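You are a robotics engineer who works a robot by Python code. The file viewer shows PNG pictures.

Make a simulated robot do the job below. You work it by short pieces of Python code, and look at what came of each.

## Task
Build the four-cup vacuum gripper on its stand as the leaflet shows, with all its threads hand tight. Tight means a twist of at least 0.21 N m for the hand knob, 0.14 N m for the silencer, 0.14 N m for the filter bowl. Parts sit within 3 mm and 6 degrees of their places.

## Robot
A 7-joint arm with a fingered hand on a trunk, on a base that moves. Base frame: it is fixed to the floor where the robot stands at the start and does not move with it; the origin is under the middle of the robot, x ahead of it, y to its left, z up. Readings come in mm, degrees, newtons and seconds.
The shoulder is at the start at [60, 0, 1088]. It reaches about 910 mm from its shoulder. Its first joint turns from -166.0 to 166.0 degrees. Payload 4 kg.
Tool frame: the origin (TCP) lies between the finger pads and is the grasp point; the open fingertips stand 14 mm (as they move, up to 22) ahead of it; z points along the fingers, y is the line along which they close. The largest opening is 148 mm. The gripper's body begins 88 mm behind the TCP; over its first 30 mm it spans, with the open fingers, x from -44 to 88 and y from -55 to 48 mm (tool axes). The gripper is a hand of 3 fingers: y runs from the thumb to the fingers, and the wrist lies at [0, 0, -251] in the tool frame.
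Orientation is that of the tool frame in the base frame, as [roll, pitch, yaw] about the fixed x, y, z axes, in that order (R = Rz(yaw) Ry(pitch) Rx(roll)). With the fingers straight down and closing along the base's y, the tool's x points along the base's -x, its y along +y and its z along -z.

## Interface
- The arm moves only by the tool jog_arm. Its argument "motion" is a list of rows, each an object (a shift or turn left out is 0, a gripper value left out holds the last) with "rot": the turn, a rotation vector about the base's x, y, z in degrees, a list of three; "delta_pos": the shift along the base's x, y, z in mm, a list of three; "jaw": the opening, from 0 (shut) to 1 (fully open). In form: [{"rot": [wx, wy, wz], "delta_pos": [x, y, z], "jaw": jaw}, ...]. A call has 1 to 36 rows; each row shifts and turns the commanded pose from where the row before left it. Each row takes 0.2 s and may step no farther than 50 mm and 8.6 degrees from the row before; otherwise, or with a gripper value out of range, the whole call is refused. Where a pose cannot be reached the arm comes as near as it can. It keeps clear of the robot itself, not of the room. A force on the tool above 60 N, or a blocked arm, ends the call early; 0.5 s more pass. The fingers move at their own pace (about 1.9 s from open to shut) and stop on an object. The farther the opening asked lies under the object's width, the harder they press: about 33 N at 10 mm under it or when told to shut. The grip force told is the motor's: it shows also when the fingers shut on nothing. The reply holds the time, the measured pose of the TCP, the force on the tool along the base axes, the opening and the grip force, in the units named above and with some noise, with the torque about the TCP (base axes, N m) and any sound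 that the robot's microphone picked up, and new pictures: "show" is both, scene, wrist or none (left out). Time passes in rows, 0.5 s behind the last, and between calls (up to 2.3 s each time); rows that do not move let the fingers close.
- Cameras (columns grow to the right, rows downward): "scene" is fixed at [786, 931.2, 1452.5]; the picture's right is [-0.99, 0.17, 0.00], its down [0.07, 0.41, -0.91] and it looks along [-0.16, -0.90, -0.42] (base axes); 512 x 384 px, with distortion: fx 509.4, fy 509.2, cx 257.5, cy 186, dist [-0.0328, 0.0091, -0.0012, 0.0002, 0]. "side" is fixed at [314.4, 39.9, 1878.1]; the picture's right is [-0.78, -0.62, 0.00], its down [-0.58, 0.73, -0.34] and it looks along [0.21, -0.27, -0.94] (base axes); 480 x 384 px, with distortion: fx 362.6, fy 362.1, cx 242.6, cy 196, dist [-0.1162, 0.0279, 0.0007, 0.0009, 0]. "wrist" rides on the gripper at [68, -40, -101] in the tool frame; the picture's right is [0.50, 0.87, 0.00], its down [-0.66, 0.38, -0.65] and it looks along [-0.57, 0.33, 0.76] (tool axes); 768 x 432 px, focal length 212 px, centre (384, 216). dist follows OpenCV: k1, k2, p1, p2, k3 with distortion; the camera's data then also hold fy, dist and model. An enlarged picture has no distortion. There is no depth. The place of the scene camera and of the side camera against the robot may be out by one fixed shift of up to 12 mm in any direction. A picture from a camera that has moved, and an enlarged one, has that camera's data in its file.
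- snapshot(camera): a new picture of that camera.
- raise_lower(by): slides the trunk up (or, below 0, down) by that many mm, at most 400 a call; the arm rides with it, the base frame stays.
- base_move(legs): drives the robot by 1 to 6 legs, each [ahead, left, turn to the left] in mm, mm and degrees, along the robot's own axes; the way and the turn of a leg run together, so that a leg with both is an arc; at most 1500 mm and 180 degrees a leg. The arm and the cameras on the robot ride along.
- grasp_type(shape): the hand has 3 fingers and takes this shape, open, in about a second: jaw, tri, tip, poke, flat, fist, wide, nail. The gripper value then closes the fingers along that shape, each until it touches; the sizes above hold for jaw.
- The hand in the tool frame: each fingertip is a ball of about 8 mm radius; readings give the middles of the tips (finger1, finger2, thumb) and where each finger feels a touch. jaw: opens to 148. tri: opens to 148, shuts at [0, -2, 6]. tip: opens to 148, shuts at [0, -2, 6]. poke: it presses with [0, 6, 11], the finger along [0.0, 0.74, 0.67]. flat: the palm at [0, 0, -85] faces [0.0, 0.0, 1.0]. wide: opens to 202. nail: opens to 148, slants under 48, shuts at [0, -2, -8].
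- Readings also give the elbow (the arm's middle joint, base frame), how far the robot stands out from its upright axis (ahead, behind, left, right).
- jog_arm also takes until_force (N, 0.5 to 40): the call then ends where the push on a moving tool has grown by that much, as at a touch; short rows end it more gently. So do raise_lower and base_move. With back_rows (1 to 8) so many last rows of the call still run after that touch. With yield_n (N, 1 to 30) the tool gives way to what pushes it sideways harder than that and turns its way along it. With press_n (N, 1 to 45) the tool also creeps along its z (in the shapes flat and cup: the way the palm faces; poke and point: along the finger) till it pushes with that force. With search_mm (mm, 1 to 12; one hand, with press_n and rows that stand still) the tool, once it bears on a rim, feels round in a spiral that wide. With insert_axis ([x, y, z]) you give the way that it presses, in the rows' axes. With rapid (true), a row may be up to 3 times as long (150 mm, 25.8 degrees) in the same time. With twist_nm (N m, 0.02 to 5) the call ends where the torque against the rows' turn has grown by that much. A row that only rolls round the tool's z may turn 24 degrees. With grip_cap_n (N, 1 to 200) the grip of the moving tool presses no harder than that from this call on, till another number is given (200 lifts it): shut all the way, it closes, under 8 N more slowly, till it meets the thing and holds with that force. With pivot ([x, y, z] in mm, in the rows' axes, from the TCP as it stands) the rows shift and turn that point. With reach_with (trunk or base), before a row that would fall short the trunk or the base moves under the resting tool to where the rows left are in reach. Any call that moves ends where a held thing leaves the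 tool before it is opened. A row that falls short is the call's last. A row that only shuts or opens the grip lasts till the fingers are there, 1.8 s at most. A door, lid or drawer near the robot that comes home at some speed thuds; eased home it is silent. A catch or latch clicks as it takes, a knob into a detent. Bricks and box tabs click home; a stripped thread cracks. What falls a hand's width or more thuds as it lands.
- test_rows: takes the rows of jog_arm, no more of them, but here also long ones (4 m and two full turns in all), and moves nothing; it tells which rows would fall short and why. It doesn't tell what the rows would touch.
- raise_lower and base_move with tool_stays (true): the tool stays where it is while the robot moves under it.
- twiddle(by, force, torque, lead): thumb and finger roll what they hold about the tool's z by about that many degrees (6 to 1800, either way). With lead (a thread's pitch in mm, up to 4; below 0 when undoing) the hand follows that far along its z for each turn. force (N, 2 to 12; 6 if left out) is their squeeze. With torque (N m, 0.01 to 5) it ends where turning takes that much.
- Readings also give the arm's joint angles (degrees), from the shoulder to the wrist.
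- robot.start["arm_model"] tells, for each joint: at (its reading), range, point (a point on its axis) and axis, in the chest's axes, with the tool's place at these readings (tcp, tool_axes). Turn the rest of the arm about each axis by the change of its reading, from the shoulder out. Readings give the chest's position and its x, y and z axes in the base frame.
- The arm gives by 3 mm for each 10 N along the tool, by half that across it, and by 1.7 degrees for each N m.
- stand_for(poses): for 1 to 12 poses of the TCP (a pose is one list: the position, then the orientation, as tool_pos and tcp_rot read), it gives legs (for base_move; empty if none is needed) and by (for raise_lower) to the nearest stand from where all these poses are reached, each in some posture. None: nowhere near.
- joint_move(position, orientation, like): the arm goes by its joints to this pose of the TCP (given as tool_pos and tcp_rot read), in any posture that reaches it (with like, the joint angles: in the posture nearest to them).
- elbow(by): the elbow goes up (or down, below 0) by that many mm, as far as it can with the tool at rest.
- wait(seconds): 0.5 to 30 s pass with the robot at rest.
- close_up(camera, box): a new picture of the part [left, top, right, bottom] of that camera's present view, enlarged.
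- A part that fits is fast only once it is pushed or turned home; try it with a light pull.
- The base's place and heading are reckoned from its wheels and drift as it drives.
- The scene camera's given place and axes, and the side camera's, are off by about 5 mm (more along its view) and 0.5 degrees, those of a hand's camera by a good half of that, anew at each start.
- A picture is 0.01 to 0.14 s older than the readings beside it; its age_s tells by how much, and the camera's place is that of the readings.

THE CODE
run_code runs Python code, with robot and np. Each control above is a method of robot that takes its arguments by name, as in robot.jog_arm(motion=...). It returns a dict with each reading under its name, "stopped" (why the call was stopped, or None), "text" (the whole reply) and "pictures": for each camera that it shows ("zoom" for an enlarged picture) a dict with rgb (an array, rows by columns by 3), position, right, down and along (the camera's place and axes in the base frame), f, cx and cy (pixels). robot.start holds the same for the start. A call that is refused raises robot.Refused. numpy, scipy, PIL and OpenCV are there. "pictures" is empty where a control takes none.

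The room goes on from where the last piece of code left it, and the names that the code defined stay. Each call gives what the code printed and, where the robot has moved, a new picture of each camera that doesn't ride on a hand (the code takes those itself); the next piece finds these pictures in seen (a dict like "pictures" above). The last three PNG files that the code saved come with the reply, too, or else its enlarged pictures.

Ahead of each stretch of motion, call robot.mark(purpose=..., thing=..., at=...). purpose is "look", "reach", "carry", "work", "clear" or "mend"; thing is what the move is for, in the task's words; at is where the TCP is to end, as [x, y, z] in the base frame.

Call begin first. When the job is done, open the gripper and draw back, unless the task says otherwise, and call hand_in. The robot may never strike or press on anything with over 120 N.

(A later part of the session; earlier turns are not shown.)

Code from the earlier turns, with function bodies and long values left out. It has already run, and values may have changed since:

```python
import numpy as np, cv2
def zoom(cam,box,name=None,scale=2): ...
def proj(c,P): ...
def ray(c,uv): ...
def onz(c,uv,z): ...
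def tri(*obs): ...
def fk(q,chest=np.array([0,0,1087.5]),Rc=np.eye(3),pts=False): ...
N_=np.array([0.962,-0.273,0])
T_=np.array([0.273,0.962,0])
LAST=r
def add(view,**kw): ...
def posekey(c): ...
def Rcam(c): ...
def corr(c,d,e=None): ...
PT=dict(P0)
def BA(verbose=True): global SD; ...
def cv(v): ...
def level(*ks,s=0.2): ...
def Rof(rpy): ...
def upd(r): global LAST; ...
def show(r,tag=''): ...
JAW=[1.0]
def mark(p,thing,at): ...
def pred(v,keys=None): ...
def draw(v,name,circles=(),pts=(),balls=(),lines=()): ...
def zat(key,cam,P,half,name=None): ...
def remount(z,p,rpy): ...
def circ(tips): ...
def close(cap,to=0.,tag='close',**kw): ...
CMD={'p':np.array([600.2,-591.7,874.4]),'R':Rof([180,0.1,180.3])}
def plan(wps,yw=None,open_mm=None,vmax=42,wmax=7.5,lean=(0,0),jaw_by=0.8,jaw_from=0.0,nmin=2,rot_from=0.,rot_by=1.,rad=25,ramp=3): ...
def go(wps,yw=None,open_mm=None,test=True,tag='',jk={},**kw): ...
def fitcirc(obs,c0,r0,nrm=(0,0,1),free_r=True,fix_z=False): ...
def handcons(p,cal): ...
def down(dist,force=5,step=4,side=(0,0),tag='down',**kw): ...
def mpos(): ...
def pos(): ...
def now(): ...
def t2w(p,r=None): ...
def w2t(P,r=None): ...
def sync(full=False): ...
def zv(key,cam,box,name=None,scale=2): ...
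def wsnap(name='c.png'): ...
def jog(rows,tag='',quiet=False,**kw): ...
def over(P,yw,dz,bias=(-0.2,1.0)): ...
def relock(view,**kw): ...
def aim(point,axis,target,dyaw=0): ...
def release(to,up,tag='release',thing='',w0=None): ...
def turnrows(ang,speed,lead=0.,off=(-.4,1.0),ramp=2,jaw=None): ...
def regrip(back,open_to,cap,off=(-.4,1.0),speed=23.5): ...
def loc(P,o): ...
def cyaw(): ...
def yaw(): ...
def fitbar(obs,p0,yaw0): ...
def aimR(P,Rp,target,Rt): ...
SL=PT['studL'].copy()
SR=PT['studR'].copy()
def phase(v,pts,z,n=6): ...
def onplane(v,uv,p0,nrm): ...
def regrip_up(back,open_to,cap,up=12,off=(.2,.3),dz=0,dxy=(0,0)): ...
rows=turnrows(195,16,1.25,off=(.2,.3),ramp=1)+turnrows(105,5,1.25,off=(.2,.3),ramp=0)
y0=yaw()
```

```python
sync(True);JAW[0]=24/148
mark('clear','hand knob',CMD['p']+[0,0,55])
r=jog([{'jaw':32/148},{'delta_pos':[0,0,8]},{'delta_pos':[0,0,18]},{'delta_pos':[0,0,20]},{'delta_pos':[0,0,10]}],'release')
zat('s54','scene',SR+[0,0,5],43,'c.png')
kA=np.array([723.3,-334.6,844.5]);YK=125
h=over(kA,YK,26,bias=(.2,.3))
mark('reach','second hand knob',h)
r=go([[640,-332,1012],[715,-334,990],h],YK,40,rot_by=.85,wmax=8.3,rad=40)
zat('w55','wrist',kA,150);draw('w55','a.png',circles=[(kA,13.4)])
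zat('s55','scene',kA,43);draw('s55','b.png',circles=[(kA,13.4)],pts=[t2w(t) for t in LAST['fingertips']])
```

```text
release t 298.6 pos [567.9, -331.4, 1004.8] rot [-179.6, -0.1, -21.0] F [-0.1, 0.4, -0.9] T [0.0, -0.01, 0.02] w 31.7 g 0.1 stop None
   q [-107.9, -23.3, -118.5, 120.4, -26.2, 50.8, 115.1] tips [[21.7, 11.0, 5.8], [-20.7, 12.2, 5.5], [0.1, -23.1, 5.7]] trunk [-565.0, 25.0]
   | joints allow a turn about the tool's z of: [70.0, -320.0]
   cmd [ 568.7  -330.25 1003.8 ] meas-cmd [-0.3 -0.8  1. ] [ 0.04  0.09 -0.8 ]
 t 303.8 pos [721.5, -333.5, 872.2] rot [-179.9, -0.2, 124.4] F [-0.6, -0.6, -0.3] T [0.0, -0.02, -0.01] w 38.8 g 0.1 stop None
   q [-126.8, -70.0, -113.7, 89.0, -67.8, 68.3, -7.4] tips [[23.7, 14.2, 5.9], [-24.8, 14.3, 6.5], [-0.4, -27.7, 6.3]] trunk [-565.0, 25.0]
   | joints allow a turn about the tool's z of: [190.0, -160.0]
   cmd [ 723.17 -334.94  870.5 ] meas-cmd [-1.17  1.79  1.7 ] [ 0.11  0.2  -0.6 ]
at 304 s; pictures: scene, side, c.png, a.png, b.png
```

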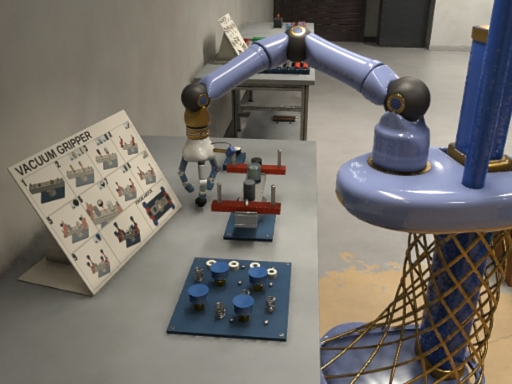

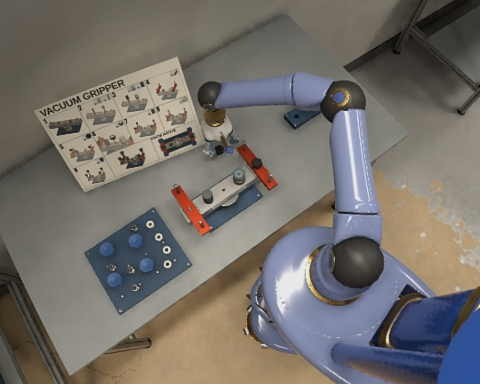

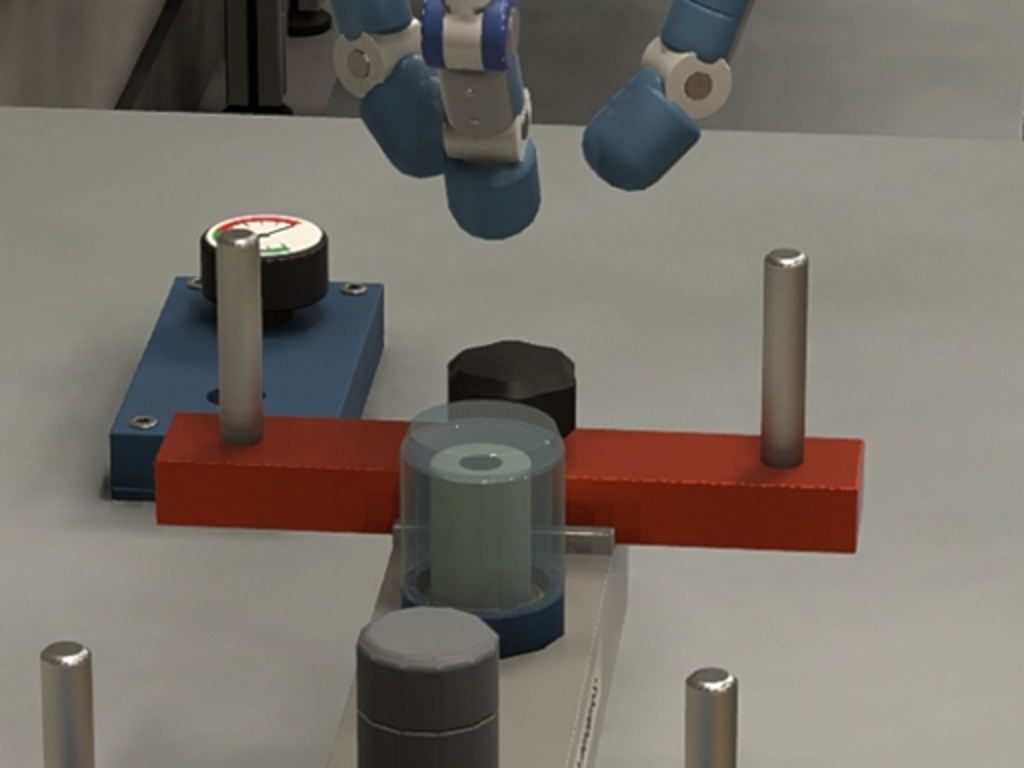

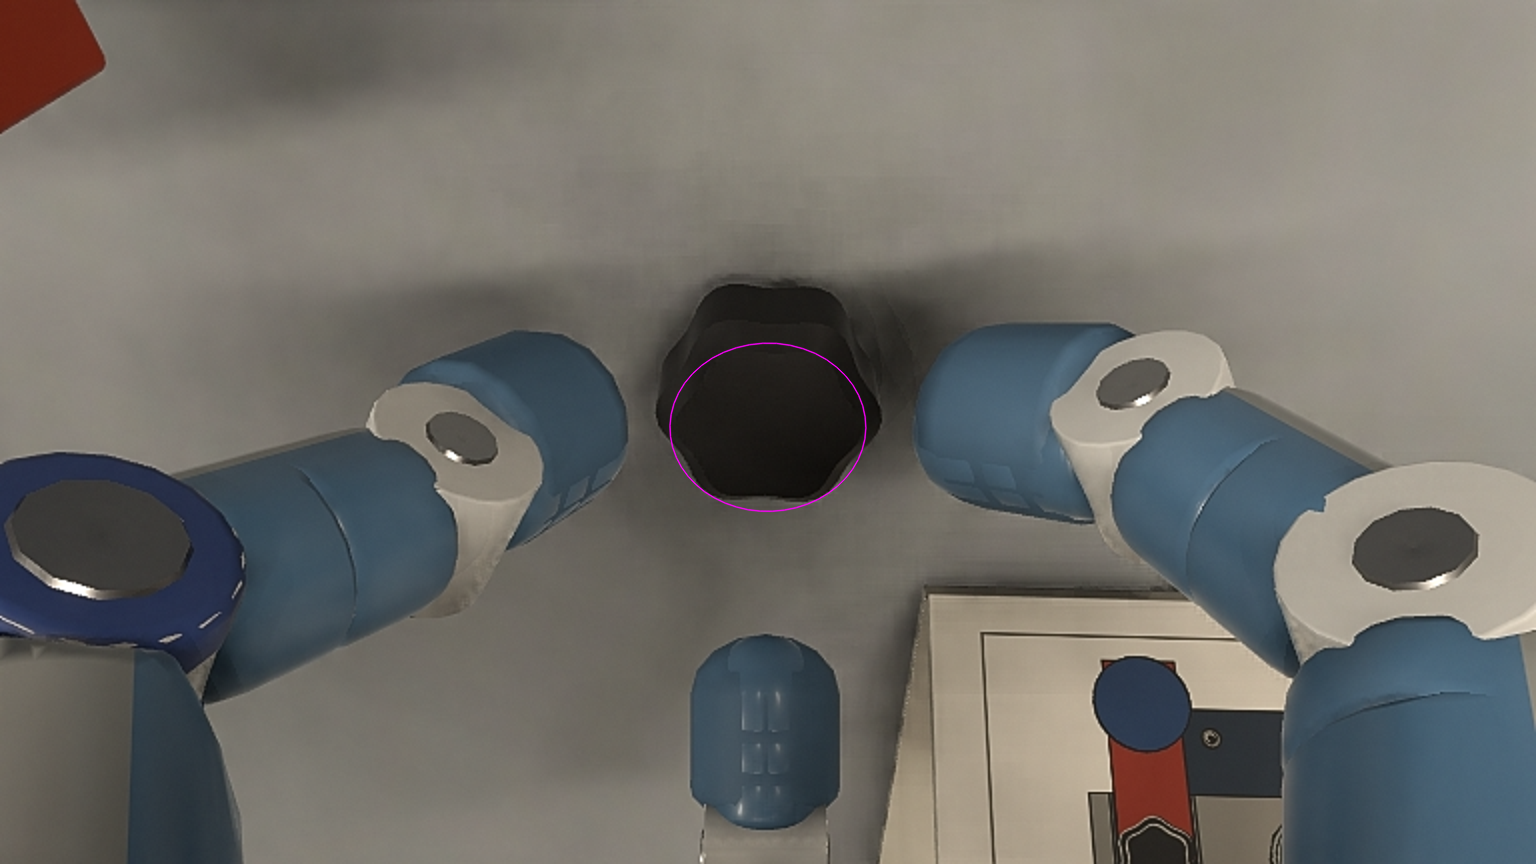

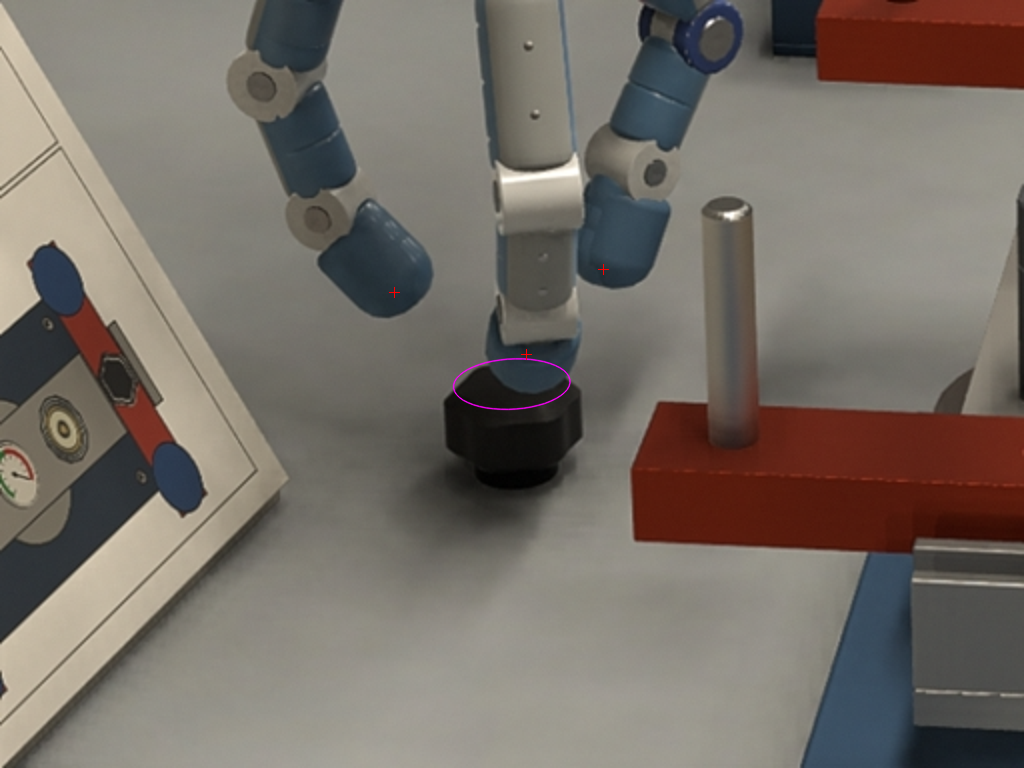

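```python
import inspect
print(CMD, JAW, pos(), mpos(), yaw(), cyaw())
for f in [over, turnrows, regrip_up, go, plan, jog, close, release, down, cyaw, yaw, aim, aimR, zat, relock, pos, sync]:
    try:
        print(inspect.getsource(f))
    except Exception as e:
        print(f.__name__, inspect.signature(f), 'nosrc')
print({k:np.round(v,1).tolist() for k,v in PT.items()})
```

```text
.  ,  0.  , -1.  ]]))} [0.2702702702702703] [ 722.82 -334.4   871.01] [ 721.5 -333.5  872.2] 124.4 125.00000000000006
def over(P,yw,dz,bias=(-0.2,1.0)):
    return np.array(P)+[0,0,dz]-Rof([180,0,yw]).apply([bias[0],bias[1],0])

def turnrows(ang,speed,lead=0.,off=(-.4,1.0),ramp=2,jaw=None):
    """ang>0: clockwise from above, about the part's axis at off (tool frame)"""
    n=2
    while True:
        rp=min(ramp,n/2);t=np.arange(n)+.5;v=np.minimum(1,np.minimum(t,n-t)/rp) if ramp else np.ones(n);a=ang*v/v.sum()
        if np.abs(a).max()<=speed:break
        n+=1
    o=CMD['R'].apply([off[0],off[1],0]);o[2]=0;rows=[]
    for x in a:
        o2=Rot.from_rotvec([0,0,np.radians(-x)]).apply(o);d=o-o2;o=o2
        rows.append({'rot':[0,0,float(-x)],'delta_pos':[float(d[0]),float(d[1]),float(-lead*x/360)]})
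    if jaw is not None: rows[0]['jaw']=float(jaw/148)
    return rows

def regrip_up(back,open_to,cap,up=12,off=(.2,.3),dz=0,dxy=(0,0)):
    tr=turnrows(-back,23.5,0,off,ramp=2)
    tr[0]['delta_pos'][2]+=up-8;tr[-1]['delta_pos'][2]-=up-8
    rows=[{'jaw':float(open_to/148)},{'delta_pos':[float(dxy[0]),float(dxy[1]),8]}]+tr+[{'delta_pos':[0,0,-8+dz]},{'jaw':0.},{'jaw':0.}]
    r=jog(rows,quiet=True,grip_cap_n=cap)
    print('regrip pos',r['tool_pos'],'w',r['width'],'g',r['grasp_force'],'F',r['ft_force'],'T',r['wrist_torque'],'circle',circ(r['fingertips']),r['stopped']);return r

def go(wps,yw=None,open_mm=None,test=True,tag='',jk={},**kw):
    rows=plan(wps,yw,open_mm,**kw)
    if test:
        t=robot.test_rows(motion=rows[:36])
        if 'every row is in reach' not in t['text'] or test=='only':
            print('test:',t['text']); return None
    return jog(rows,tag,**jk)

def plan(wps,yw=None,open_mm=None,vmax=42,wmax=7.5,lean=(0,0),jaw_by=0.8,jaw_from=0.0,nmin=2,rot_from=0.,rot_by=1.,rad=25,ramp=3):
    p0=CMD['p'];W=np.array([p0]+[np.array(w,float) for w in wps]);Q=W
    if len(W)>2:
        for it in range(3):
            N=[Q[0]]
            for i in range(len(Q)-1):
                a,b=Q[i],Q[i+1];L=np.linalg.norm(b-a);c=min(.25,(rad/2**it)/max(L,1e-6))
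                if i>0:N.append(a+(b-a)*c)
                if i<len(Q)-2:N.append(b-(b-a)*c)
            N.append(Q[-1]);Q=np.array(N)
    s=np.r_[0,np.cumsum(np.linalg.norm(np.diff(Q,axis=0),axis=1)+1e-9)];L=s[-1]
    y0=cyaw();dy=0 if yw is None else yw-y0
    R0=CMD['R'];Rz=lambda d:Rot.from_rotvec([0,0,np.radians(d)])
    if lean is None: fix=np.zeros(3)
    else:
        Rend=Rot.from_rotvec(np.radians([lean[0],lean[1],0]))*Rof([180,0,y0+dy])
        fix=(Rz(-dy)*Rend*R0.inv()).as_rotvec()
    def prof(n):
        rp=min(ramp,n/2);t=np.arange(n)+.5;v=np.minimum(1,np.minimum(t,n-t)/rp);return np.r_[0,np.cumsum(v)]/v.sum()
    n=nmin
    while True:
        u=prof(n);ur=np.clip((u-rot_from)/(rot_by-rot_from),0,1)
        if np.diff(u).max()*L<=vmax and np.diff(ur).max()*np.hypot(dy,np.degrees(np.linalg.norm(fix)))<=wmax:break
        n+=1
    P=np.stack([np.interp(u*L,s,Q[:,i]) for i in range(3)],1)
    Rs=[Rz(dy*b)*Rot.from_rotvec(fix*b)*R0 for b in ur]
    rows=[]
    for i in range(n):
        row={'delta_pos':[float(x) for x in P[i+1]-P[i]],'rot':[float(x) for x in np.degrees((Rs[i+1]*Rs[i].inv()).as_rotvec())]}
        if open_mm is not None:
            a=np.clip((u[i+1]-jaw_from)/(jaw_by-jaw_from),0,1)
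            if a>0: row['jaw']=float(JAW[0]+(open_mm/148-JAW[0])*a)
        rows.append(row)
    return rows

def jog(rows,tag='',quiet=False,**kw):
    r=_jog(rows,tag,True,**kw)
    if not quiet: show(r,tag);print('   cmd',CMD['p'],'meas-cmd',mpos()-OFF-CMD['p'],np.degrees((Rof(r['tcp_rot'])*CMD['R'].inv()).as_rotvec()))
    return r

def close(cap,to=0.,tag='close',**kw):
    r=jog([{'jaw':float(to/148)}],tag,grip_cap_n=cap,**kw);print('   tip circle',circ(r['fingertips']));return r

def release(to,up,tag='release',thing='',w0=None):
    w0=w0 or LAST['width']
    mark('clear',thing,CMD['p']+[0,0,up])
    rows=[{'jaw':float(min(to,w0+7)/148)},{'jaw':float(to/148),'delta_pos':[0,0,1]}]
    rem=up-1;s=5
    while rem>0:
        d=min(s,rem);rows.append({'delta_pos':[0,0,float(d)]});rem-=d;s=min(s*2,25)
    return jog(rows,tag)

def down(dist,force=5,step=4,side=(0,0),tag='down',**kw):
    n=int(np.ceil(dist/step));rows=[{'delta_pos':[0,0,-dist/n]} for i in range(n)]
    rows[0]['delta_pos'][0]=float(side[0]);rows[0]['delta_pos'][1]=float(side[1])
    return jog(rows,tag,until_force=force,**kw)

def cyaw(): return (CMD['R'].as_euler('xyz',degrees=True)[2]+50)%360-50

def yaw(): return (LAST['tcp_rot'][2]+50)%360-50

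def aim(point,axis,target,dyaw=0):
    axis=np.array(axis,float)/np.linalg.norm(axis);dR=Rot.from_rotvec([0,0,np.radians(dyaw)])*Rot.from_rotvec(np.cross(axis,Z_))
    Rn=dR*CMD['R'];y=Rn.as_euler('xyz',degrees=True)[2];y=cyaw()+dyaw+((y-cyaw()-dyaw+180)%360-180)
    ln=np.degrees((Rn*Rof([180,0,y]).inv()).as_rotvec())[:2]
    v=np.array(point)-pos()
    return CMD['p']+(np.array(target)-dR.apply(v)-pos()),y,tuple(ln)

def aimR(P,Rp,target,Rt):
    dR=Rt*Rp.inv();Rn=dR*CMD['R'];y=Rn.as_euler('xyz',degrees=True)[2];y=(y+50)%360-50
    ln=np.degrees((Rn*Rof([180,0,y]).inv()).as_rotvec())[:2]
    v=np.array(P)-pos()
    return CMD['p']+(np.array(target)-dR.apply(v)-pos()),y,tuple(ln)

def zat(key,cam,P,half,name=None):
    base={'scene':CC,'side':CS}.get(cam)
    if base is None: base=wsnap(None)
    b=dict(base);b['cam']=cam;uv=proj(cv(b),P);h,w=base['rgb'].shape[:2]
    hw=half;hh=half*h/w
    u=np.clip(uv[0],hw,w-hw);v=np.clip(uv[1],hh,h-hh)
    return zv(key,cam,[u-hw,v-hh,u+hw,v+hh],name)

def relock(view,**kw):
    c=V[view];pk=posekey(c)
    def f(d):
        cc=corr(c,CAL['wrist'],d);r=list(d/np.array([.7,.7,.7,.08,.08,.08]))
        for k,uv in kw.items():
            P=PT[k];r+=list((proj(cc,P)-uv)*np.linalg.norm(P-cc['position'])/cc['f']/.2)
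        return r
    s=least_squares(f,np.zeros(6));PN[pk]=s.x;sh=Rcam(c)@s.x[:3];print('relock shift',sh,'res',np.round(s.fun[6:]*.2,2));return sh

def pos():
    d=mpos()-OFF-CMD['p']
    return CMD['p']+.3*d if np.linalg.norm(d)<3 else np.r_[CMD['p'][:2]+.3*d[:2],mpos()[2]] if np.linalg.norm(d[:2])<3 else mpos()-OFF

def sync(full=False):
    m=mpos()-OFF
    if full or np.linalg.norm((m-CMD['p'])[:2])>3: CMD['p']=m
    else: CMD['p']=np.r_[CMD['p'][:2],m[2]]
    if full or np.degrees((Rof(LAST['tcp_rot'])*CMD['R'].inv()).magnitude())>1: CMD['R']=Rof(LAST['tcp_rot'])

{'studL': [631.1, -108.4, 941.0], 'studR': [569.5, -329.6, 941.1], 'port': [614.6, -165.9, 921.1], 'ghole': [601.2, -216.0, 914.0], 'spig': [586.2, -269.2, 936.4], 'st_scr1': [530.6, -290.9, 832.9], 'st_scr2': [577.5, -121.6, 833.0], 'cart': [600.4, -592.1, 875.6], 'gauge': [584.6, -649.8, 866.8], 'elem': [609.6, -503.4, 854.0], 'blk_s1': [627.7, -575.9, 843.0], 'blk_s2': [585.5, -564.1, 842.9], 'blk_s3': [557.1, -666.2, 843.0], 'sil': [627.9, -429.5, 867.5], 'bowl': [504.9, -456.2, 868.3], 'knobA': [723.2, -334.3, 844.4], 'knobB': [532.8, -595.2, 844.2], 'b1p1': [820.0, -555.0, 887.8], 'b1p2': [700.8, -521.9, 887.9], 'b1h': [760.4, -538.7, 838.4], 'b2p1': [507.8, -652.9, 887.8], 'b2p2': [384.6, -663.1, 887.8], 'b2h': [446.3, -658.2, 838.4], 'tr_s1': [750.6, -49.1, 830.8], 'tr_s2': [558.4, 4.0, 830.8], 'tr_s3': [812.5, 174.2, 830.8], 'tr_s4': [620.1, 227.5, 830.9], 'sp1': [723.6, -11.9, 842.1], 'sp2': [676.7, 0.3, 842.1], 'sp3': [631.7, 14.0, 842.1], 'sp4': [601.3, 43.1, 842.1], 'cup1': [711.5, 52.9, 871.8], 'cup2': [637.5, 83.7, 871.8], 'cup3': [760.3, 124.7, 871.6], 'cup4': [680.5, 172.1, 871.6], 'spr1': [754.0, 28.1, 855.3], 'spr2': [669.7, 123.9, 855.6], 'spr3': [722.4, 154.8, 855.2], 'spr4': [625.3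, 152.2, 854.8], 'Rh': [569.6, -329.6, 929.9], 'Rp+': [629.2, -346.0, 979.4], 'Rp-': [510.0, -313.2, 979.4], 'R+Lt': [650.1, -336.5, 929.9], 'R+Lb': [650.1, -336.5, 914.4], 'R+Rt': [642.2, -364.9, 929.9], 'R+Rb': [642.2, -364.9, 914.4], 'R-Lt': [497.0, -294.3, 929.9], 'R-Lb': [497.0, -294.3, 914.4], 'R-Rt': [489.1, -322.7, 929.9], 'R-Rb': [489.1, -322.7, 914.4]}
at 304 s; pictures: none, as the robot has not moved
```

```python
tp=over(kA,YK,0,bias=(.2,.3)); tp[2]=844.0
print(tp)
mark('reach','hand knob',tp)
r=go([tp],YK,37,vmax=12,jk=dict(until_force=6))
r=jog([{'jaw':0.}]*2,grip_cap_n=12)
print(circ(r['fingertips']))
wsnap('a.png')
```

```text
[ 723.17 -334.94  844.  ]
 t 305.5 pos [721.1, -335.6, 845.9] rot [-179.9, -0.2, 124.4] F [-0.7, 0.8, 0.7] T [-0.03, 0.0, 0.01] w 36.8 g 0.1 stop None
   q [-127.4, -72.4, -115.7, 88.7, -69.8, 66.1, -6.9] tips [[23.0, 12.6, 5.9], [-23.7, 13.4, 6.6], [0.1, -25.7, 6.0]] trunk [-565.0, 25.0]
   | joints allow a turn about the tool's z of: [190.0, -160.0]
   cmd [ 723.17 -334.94  844.  ] meas-cmd [-1.57 -0.31  1.9 ] [ 0.11  0.2  -0.6 ]
 t 306.8 pos [721.2, -335.6, 845.6] rot [-179.9, -0.2, 124.4] F [0.0, -0.5, -0.3] T [0.0, -0.05, -0.02] w 28.1 g 8.5 stop None
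   q [-127.5, -72.4, -115.8, 88.7, -69.8, 66.1, -6.9] tips [[15.5, 9.4, 5.2], [-18.6, 9.3, 4.5], [0.0, -19.8, 5.4]] trunk [-565.0, 25.0]
   | mean force: [0.11, -0.01, -0.06]
   | touch: [[10.1, 9.6, 4.6], [-14.8, 4.5, 4.7], [1.5, -14.4, 4.5]]
   | joints allow a turn about the tool's z of: [190.0, -160.0]
   cmd [ 723.17 -334.94  844.  ] meas-cmd [-1.47 -0.31  1.6 ] [ 0.11  0.2  -0.6 ]
(array([-1.52, -0.28]), np.float64(19.580878687838304))
at 307 s; pictures: scene, side, a.png
```

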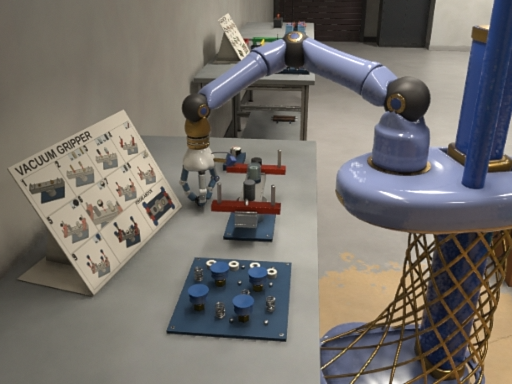

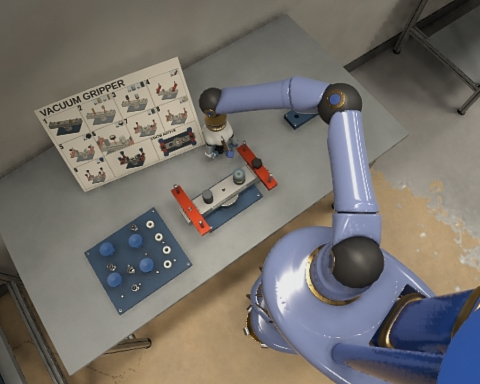

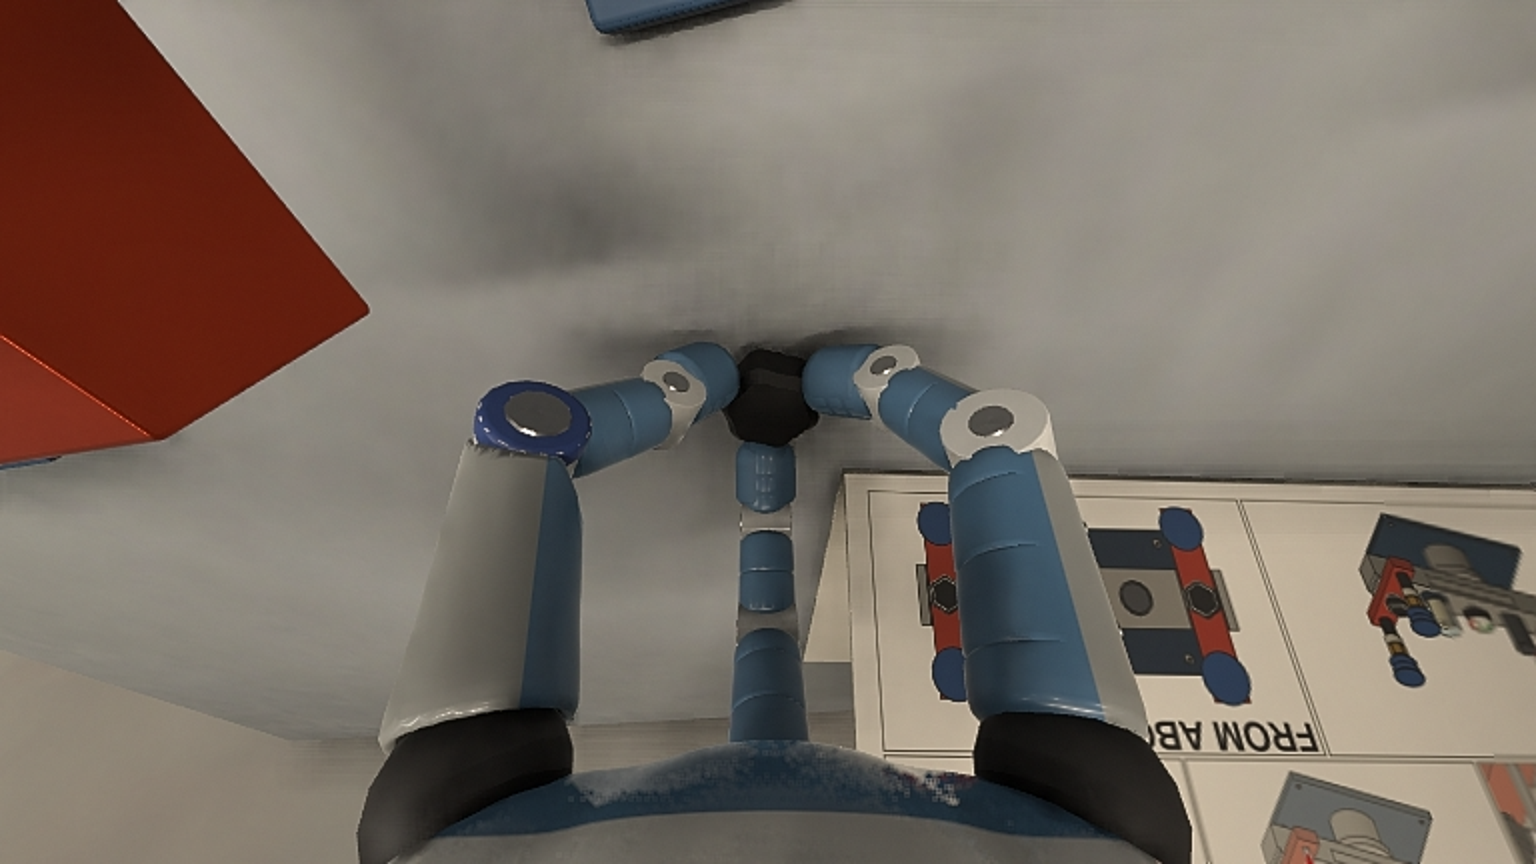

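```python
zat('w','wrist',kA-np.array([0,0,6]),45,'a.png')
zat('s','scene',kA-np.array([0,0,6]),22,'b.png')
print(LAST['text'])
```

```text
time_s: 306.8
tool_pos: [721.2, -335.6, 845.6]
tcp_rot: [-179.9, -0.2, 124.4]
ft_force: [0.0, -0.5, -0.3]
mean force: [0.11, -0.01, -0.06]
wrist_torque: [0.0, -0.05, -0.02]
width: 28.1
grasp_force: 8.5
shape: tip
fingertips: [[15.5, 9.4, 5.2], [-18.6, 9.3, 4.5], [0.0, -19.8, 5.4]]
touch: [[10.1, 9.6, 4.6], [-14.8, 4.5, 4.7], [1.5, -14.4, 4.5]]
joint angles: [-127.5, -72.4, -115.8, 88.7, -69.8, 66.1, -6.9]
elbow: [438.1, -444.0, 1216.4]
joints allow a turn about the tool's z of: [190.0, -160.0]
trunk travel left (down, up): [-565.0, 25.0]
robot x, y, heading: [160.8, -208.5, -0.0]
stands out: [626.0, 331.0, 307.0, 318.0]
chest position: [158.2, -205.2, 1130.2]
chest axes: [[1.0, -0.0039, -0.0001], [0.0039, 1.0, 0.0], [0.0001, 0.0, 1.0]]
at 307 s; pictures: a.png, b.png
```

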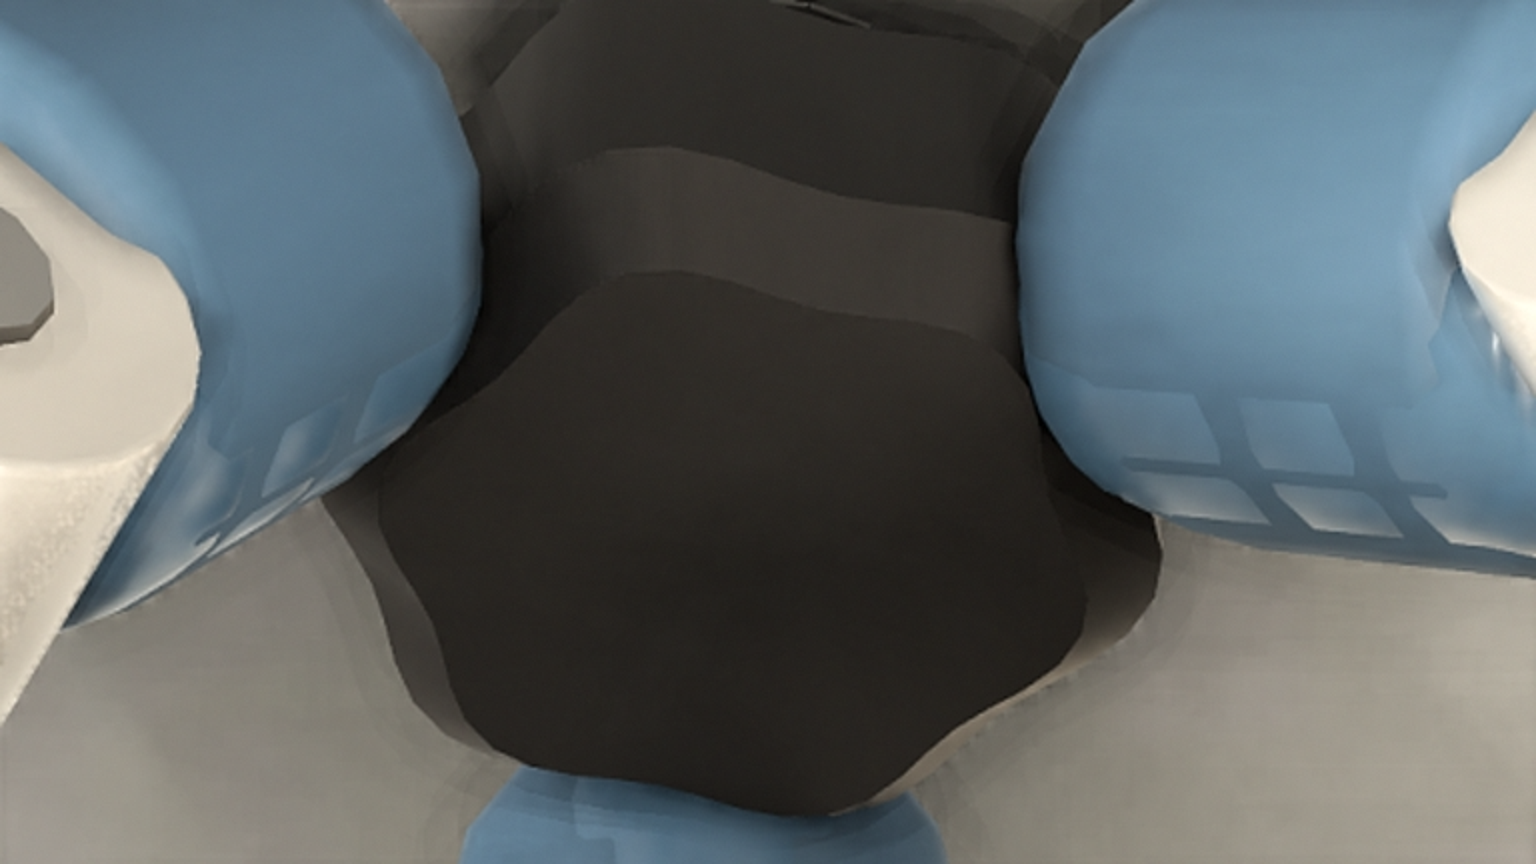

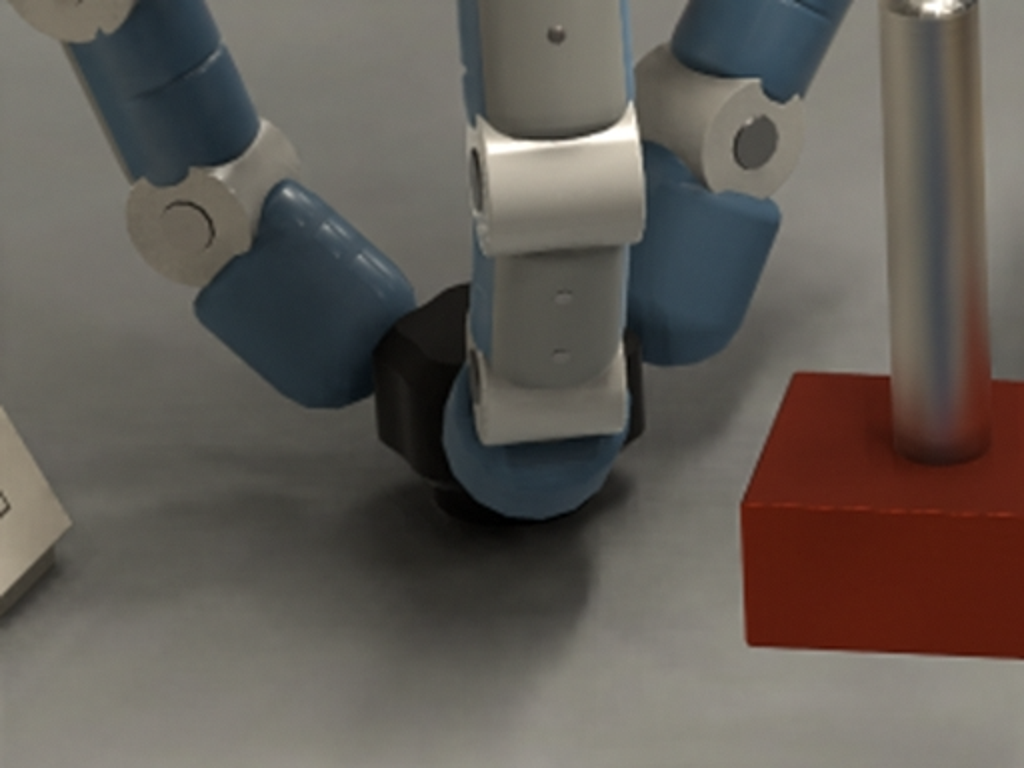

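```python
mark('carry','hand knob',over(SL,305,30.3))
r=jog([{'jaw':0.},{'delta_pos':[0,0,3]},{'delta_pos':[0,0,8]},{'delta_pos':[0,0,16]},{'delta_pos':[0,0,16]},{'delta_pos':[0,0,7]}],grip_cap_n=12)
print(circ(r['fingertips']))
zat('w','wrist',pos()-np.array([0,0,6]),50,'a.png')
zat('s','scene',pos()-np.array([0,0,6]),22,'b.png')
```

```text
t 308.6 pos [723.6, -334.9, 895.9] rot [-179.9, -0.1, 124.4] F [-0.1, -0.2, 0.8] T [-0.02, 0.0, 0.02] w 28.1 g 8.5 stop None
   q [-126.3, -68.1, -112.1, 88.9, -66.1, 70.1, -8.1] tips [[17.2, 8.7, 5.1], [-17.9, 10.8, 4.8], [0.0, -19.8, 5.4]] trunk [-565.0, 25.0]
   | touch: [[11.3, 8.4, 5.0], [-13.8, 6.1, 5.6], [3.2, -15.7, 5.1]]
   | joints allow a turn about the tool's z of: [200.0, -160.0]
   cmd [ 723.17 -334.94  894.  ] meas-cmd [0.93 0.39 1.9 ] [ 0.03  0.14 -0.6 ]
(array([-0.92,  0.2 ]), np.float64(20.017585827560772))
at 309 s; pictures: scene, side, a.png, b.png
```

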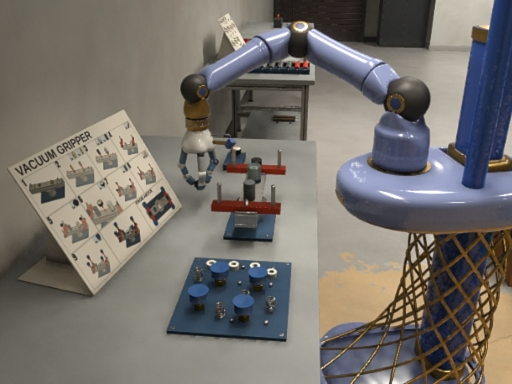

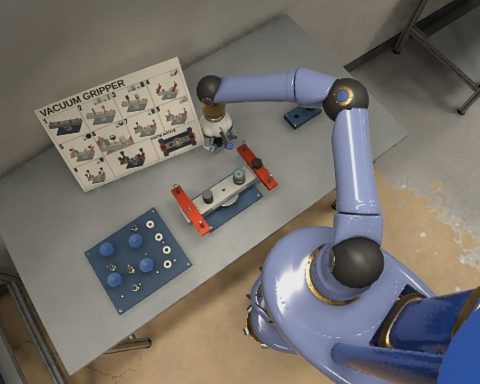

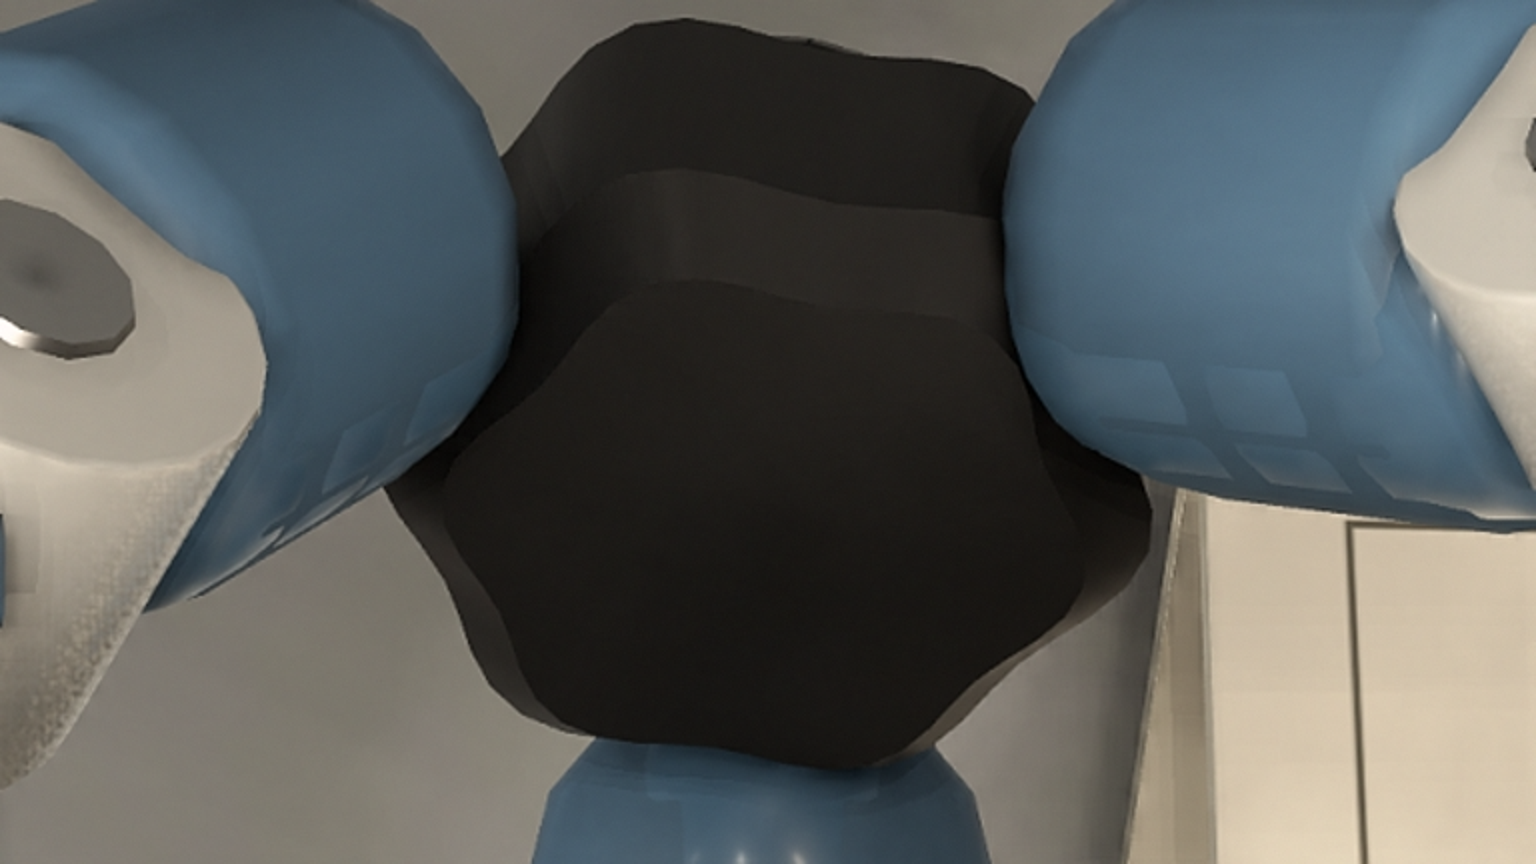

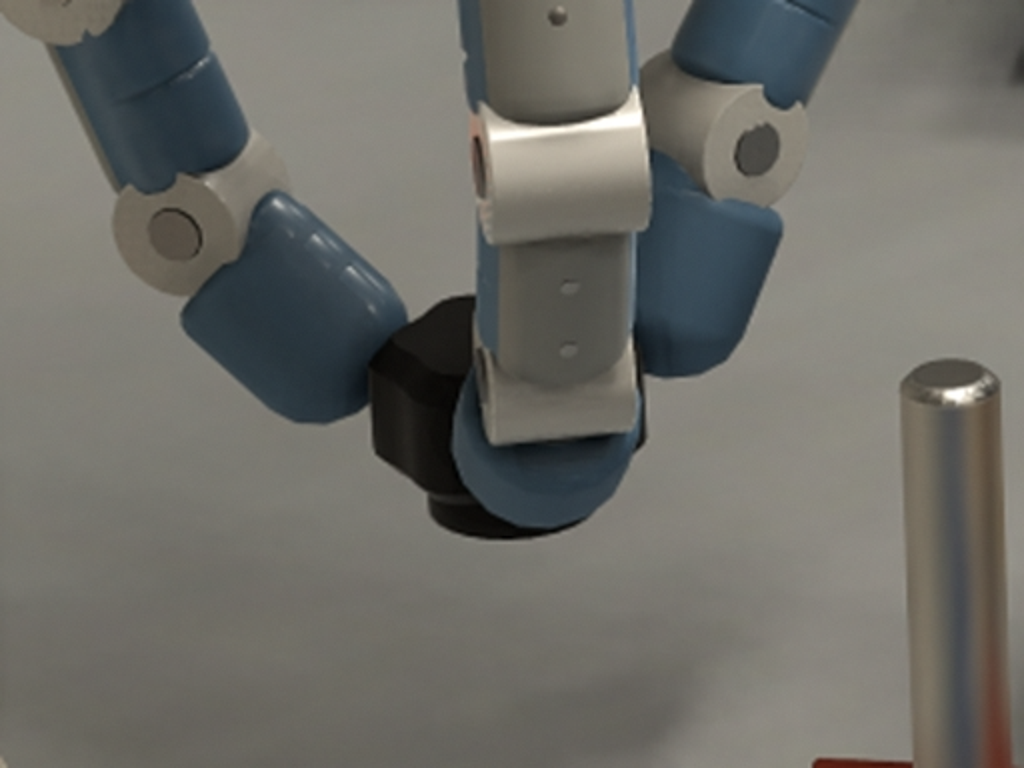

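```python
def cyaw(): return (CMD['R'].as_euler('xyz',degrees=True)[2]+40)%360-40
def yaw(): return (LAST['tcp_rot'][2]+40)%360-40
YL=314.4
tp=over(SL,YL,9+21.3,bias=(-.3,.3));print(tp)
mark('carry','hand knob',tp)
r=go([[720,-330,1008],[tp[0],tp[1],1012],tp],YL,None,vmax=40,wmax=8,rad=50,rot_by=.93)
print(circ(r['fingertips']))
zat('w','wrist',pos()-np.array([0,0,16]),60,'a.png')
zat('s','scene',pos()-np.array([0,0,20]),22,'b.png')
zat('d','side',pos()-np.array([0,0,20]),25,'c.png')
```

```text
[ 631.52 -108.36  971.33]
 t 314.9 pos [630.7, -106.6, 972.8] rot [180.0, -0.2, -46.3] F [0.5, 0.3, 0.4] T [-0.01, 0.02, -0.03] w 27.4 g 7.9 stop None
   q [-137.8, -68.4, -90.1, 110.7, -69.9, 82.5, -156.7] tips [[17.2, 8.7, 5.1], [-17.7, 9.8, 4.5], [0.0, -19.8, 5.4]] trunk [-565.0, 25.0]
   | touch: [[11.5, 7.6, 4.3], [-13.6, 5.3, 5.6], [2.1, -15.2, 4.7]]
   | joints allow a turn about the tool's z of: [360.0, -20.0]
   cmd [ 631.52 -108.36  971.33] meas-cmd [-0.32  2.11  1.47] [-0.14 -0.14 -0.7 ]
(array([-0.54, -0.03]), np.float64(19.775064508304844))
at 315 s; pictures: scene, side, a.png, b.png, c.png
```

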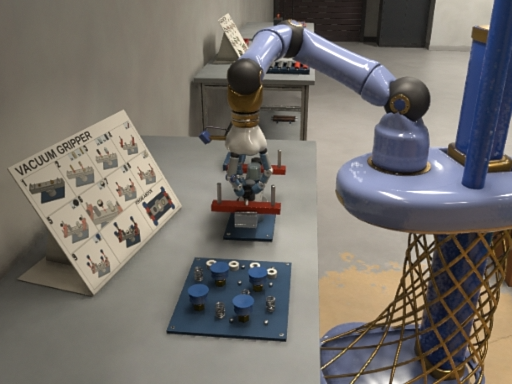

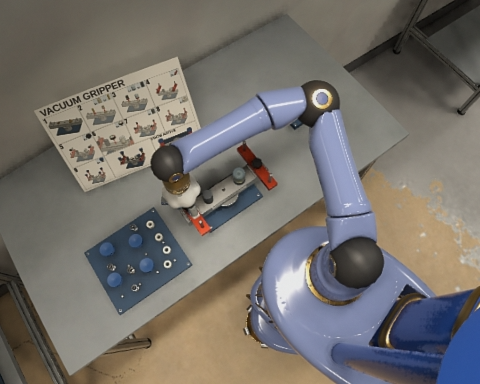

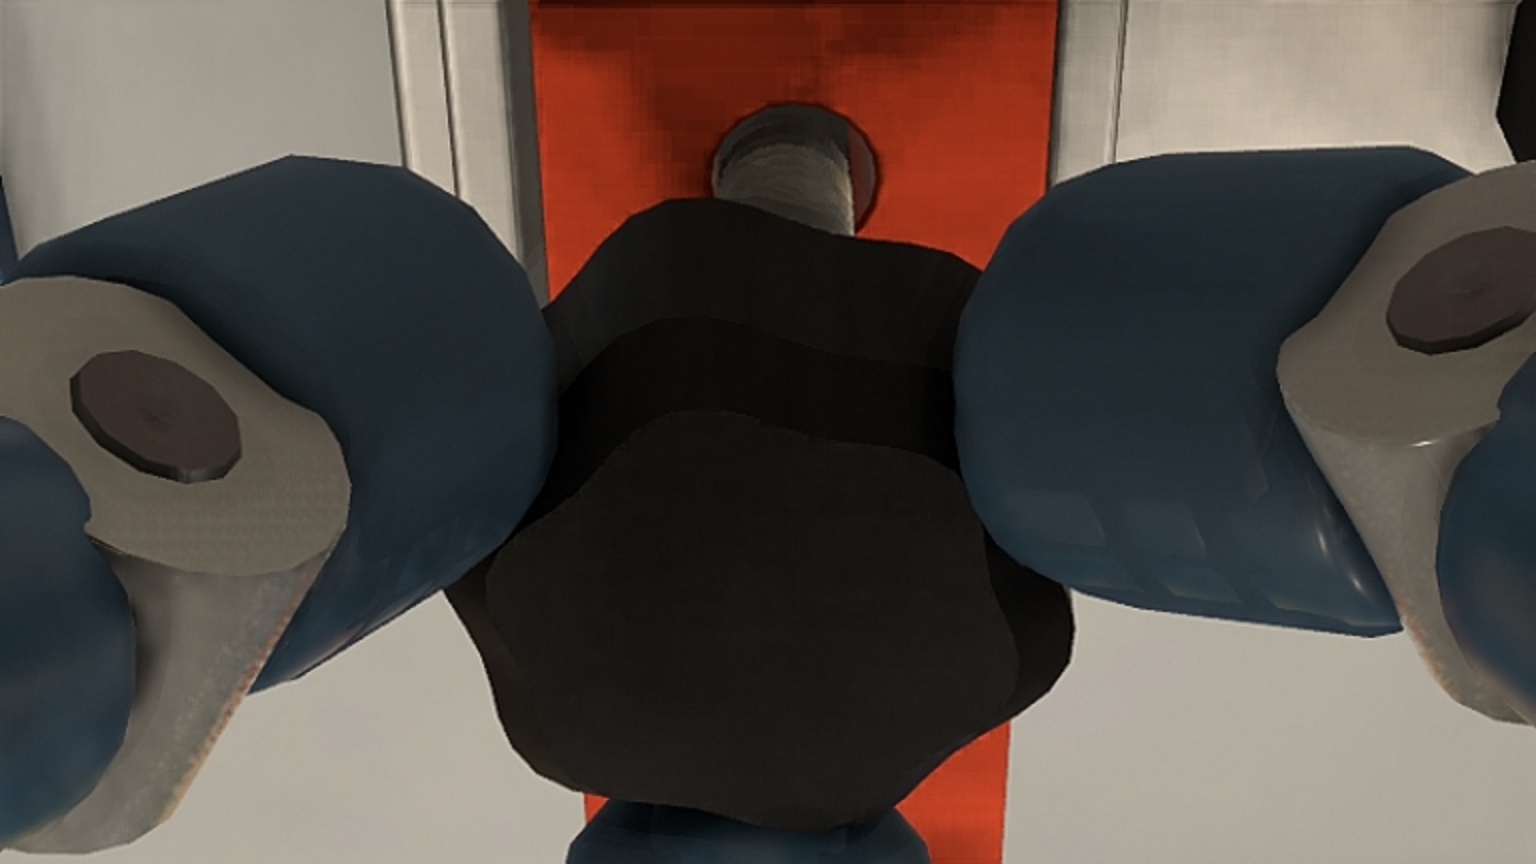

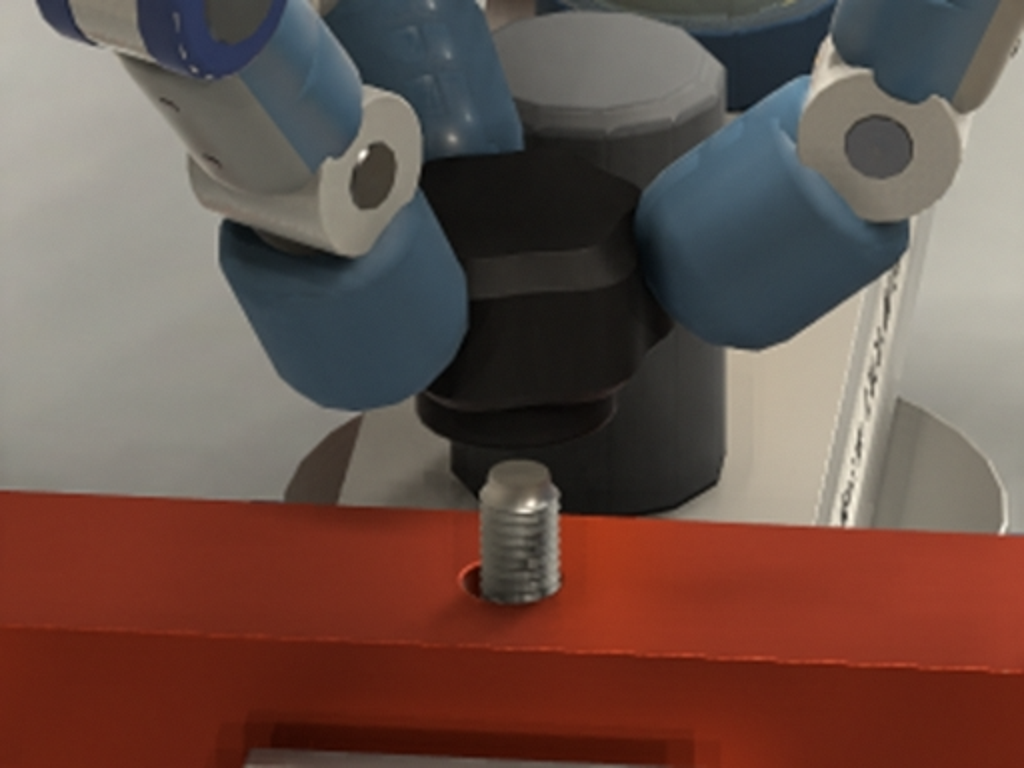

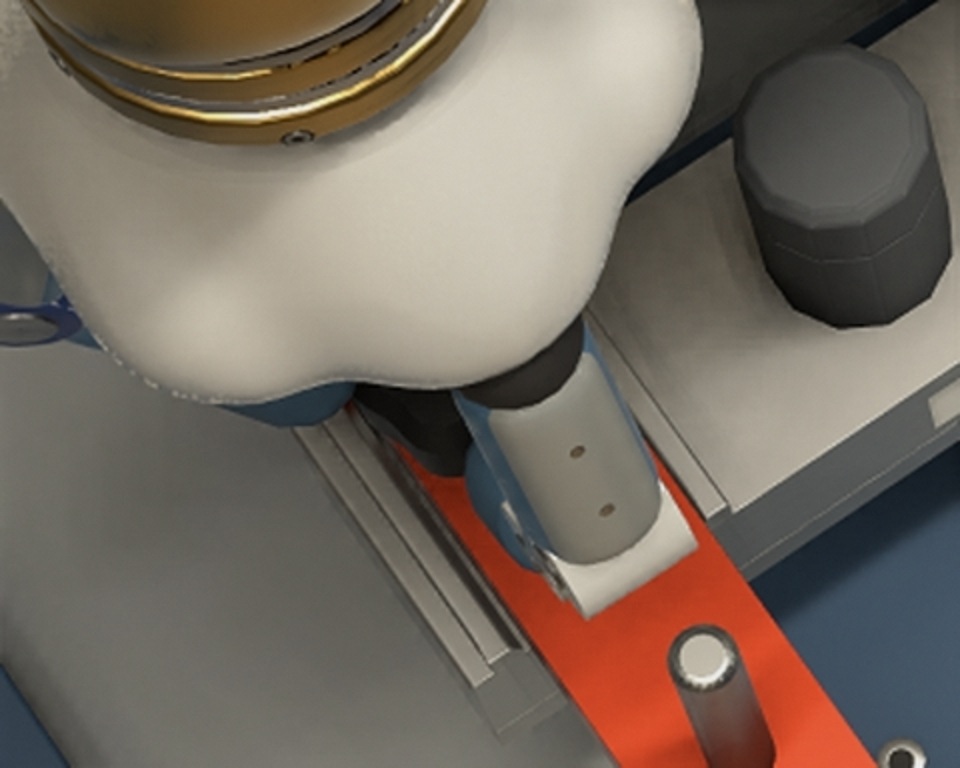

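```python
c=cv('w')
lob=[(700,410),(955,468),(1018,665),(850,830),(565,785),(487,575)]
for z in (970.5,971.5,972.5):
    P=np.array([onz(c,uv,z) for uv in lob]);print(z,P.mean(0),np.linalg.norm(P-P.mean(0),axis=1), (P.mean(0)-SL)@N_ if len(N_)==3 else (P.mean(0)-SL)[:2]@N_,(P.mean(0)-SL)[:2]@T_[:2])
for uv,z in [((782,190),933),((795,175),929.9)]:
    p=onz(c,uv,z);print(p,(p-SL)[:2]@N_[:2],(p-SL)[:2]@T_[:2])
cs=cv('s')
print(proj(cs,SL), proj(cs,SL+[0,0,9]))
print(onz(cs,(517,408),950.5), onz(cs,(518,472),941))
```

```text
970.5 [ 630.25 -107.04  970.5 ] [12.87 12.85 12.6  13.81 14.05 13.39] -1.17628957478322 1.0306271311978787
971.5 [ 631.01 -107.26  971.5 ] [12.75 12.73 12.48 13.68 13.91 13.26] -0.3857474886180525 1.032998011411951
972.5 [ 631.77 -107.47  972.5 ] [12.62 12.6  12.35 13.54 13.77 13.13] 0.40479459754733366 1.0353688916260853
[ 632.46 -109.04  933.  ] 1.497071769324813 -0.2826995747947482
[ 631.53 -109.6   929.9 ] 0.7490886798984406 -1.0793889154057374
[515.58 479.24] [514.75 396.99]
[ 631.41 -104.88  950.5 ] [ 630.61 -109.99  941.  ]
at 315 s; pictures: none, as the robot has not moved
```

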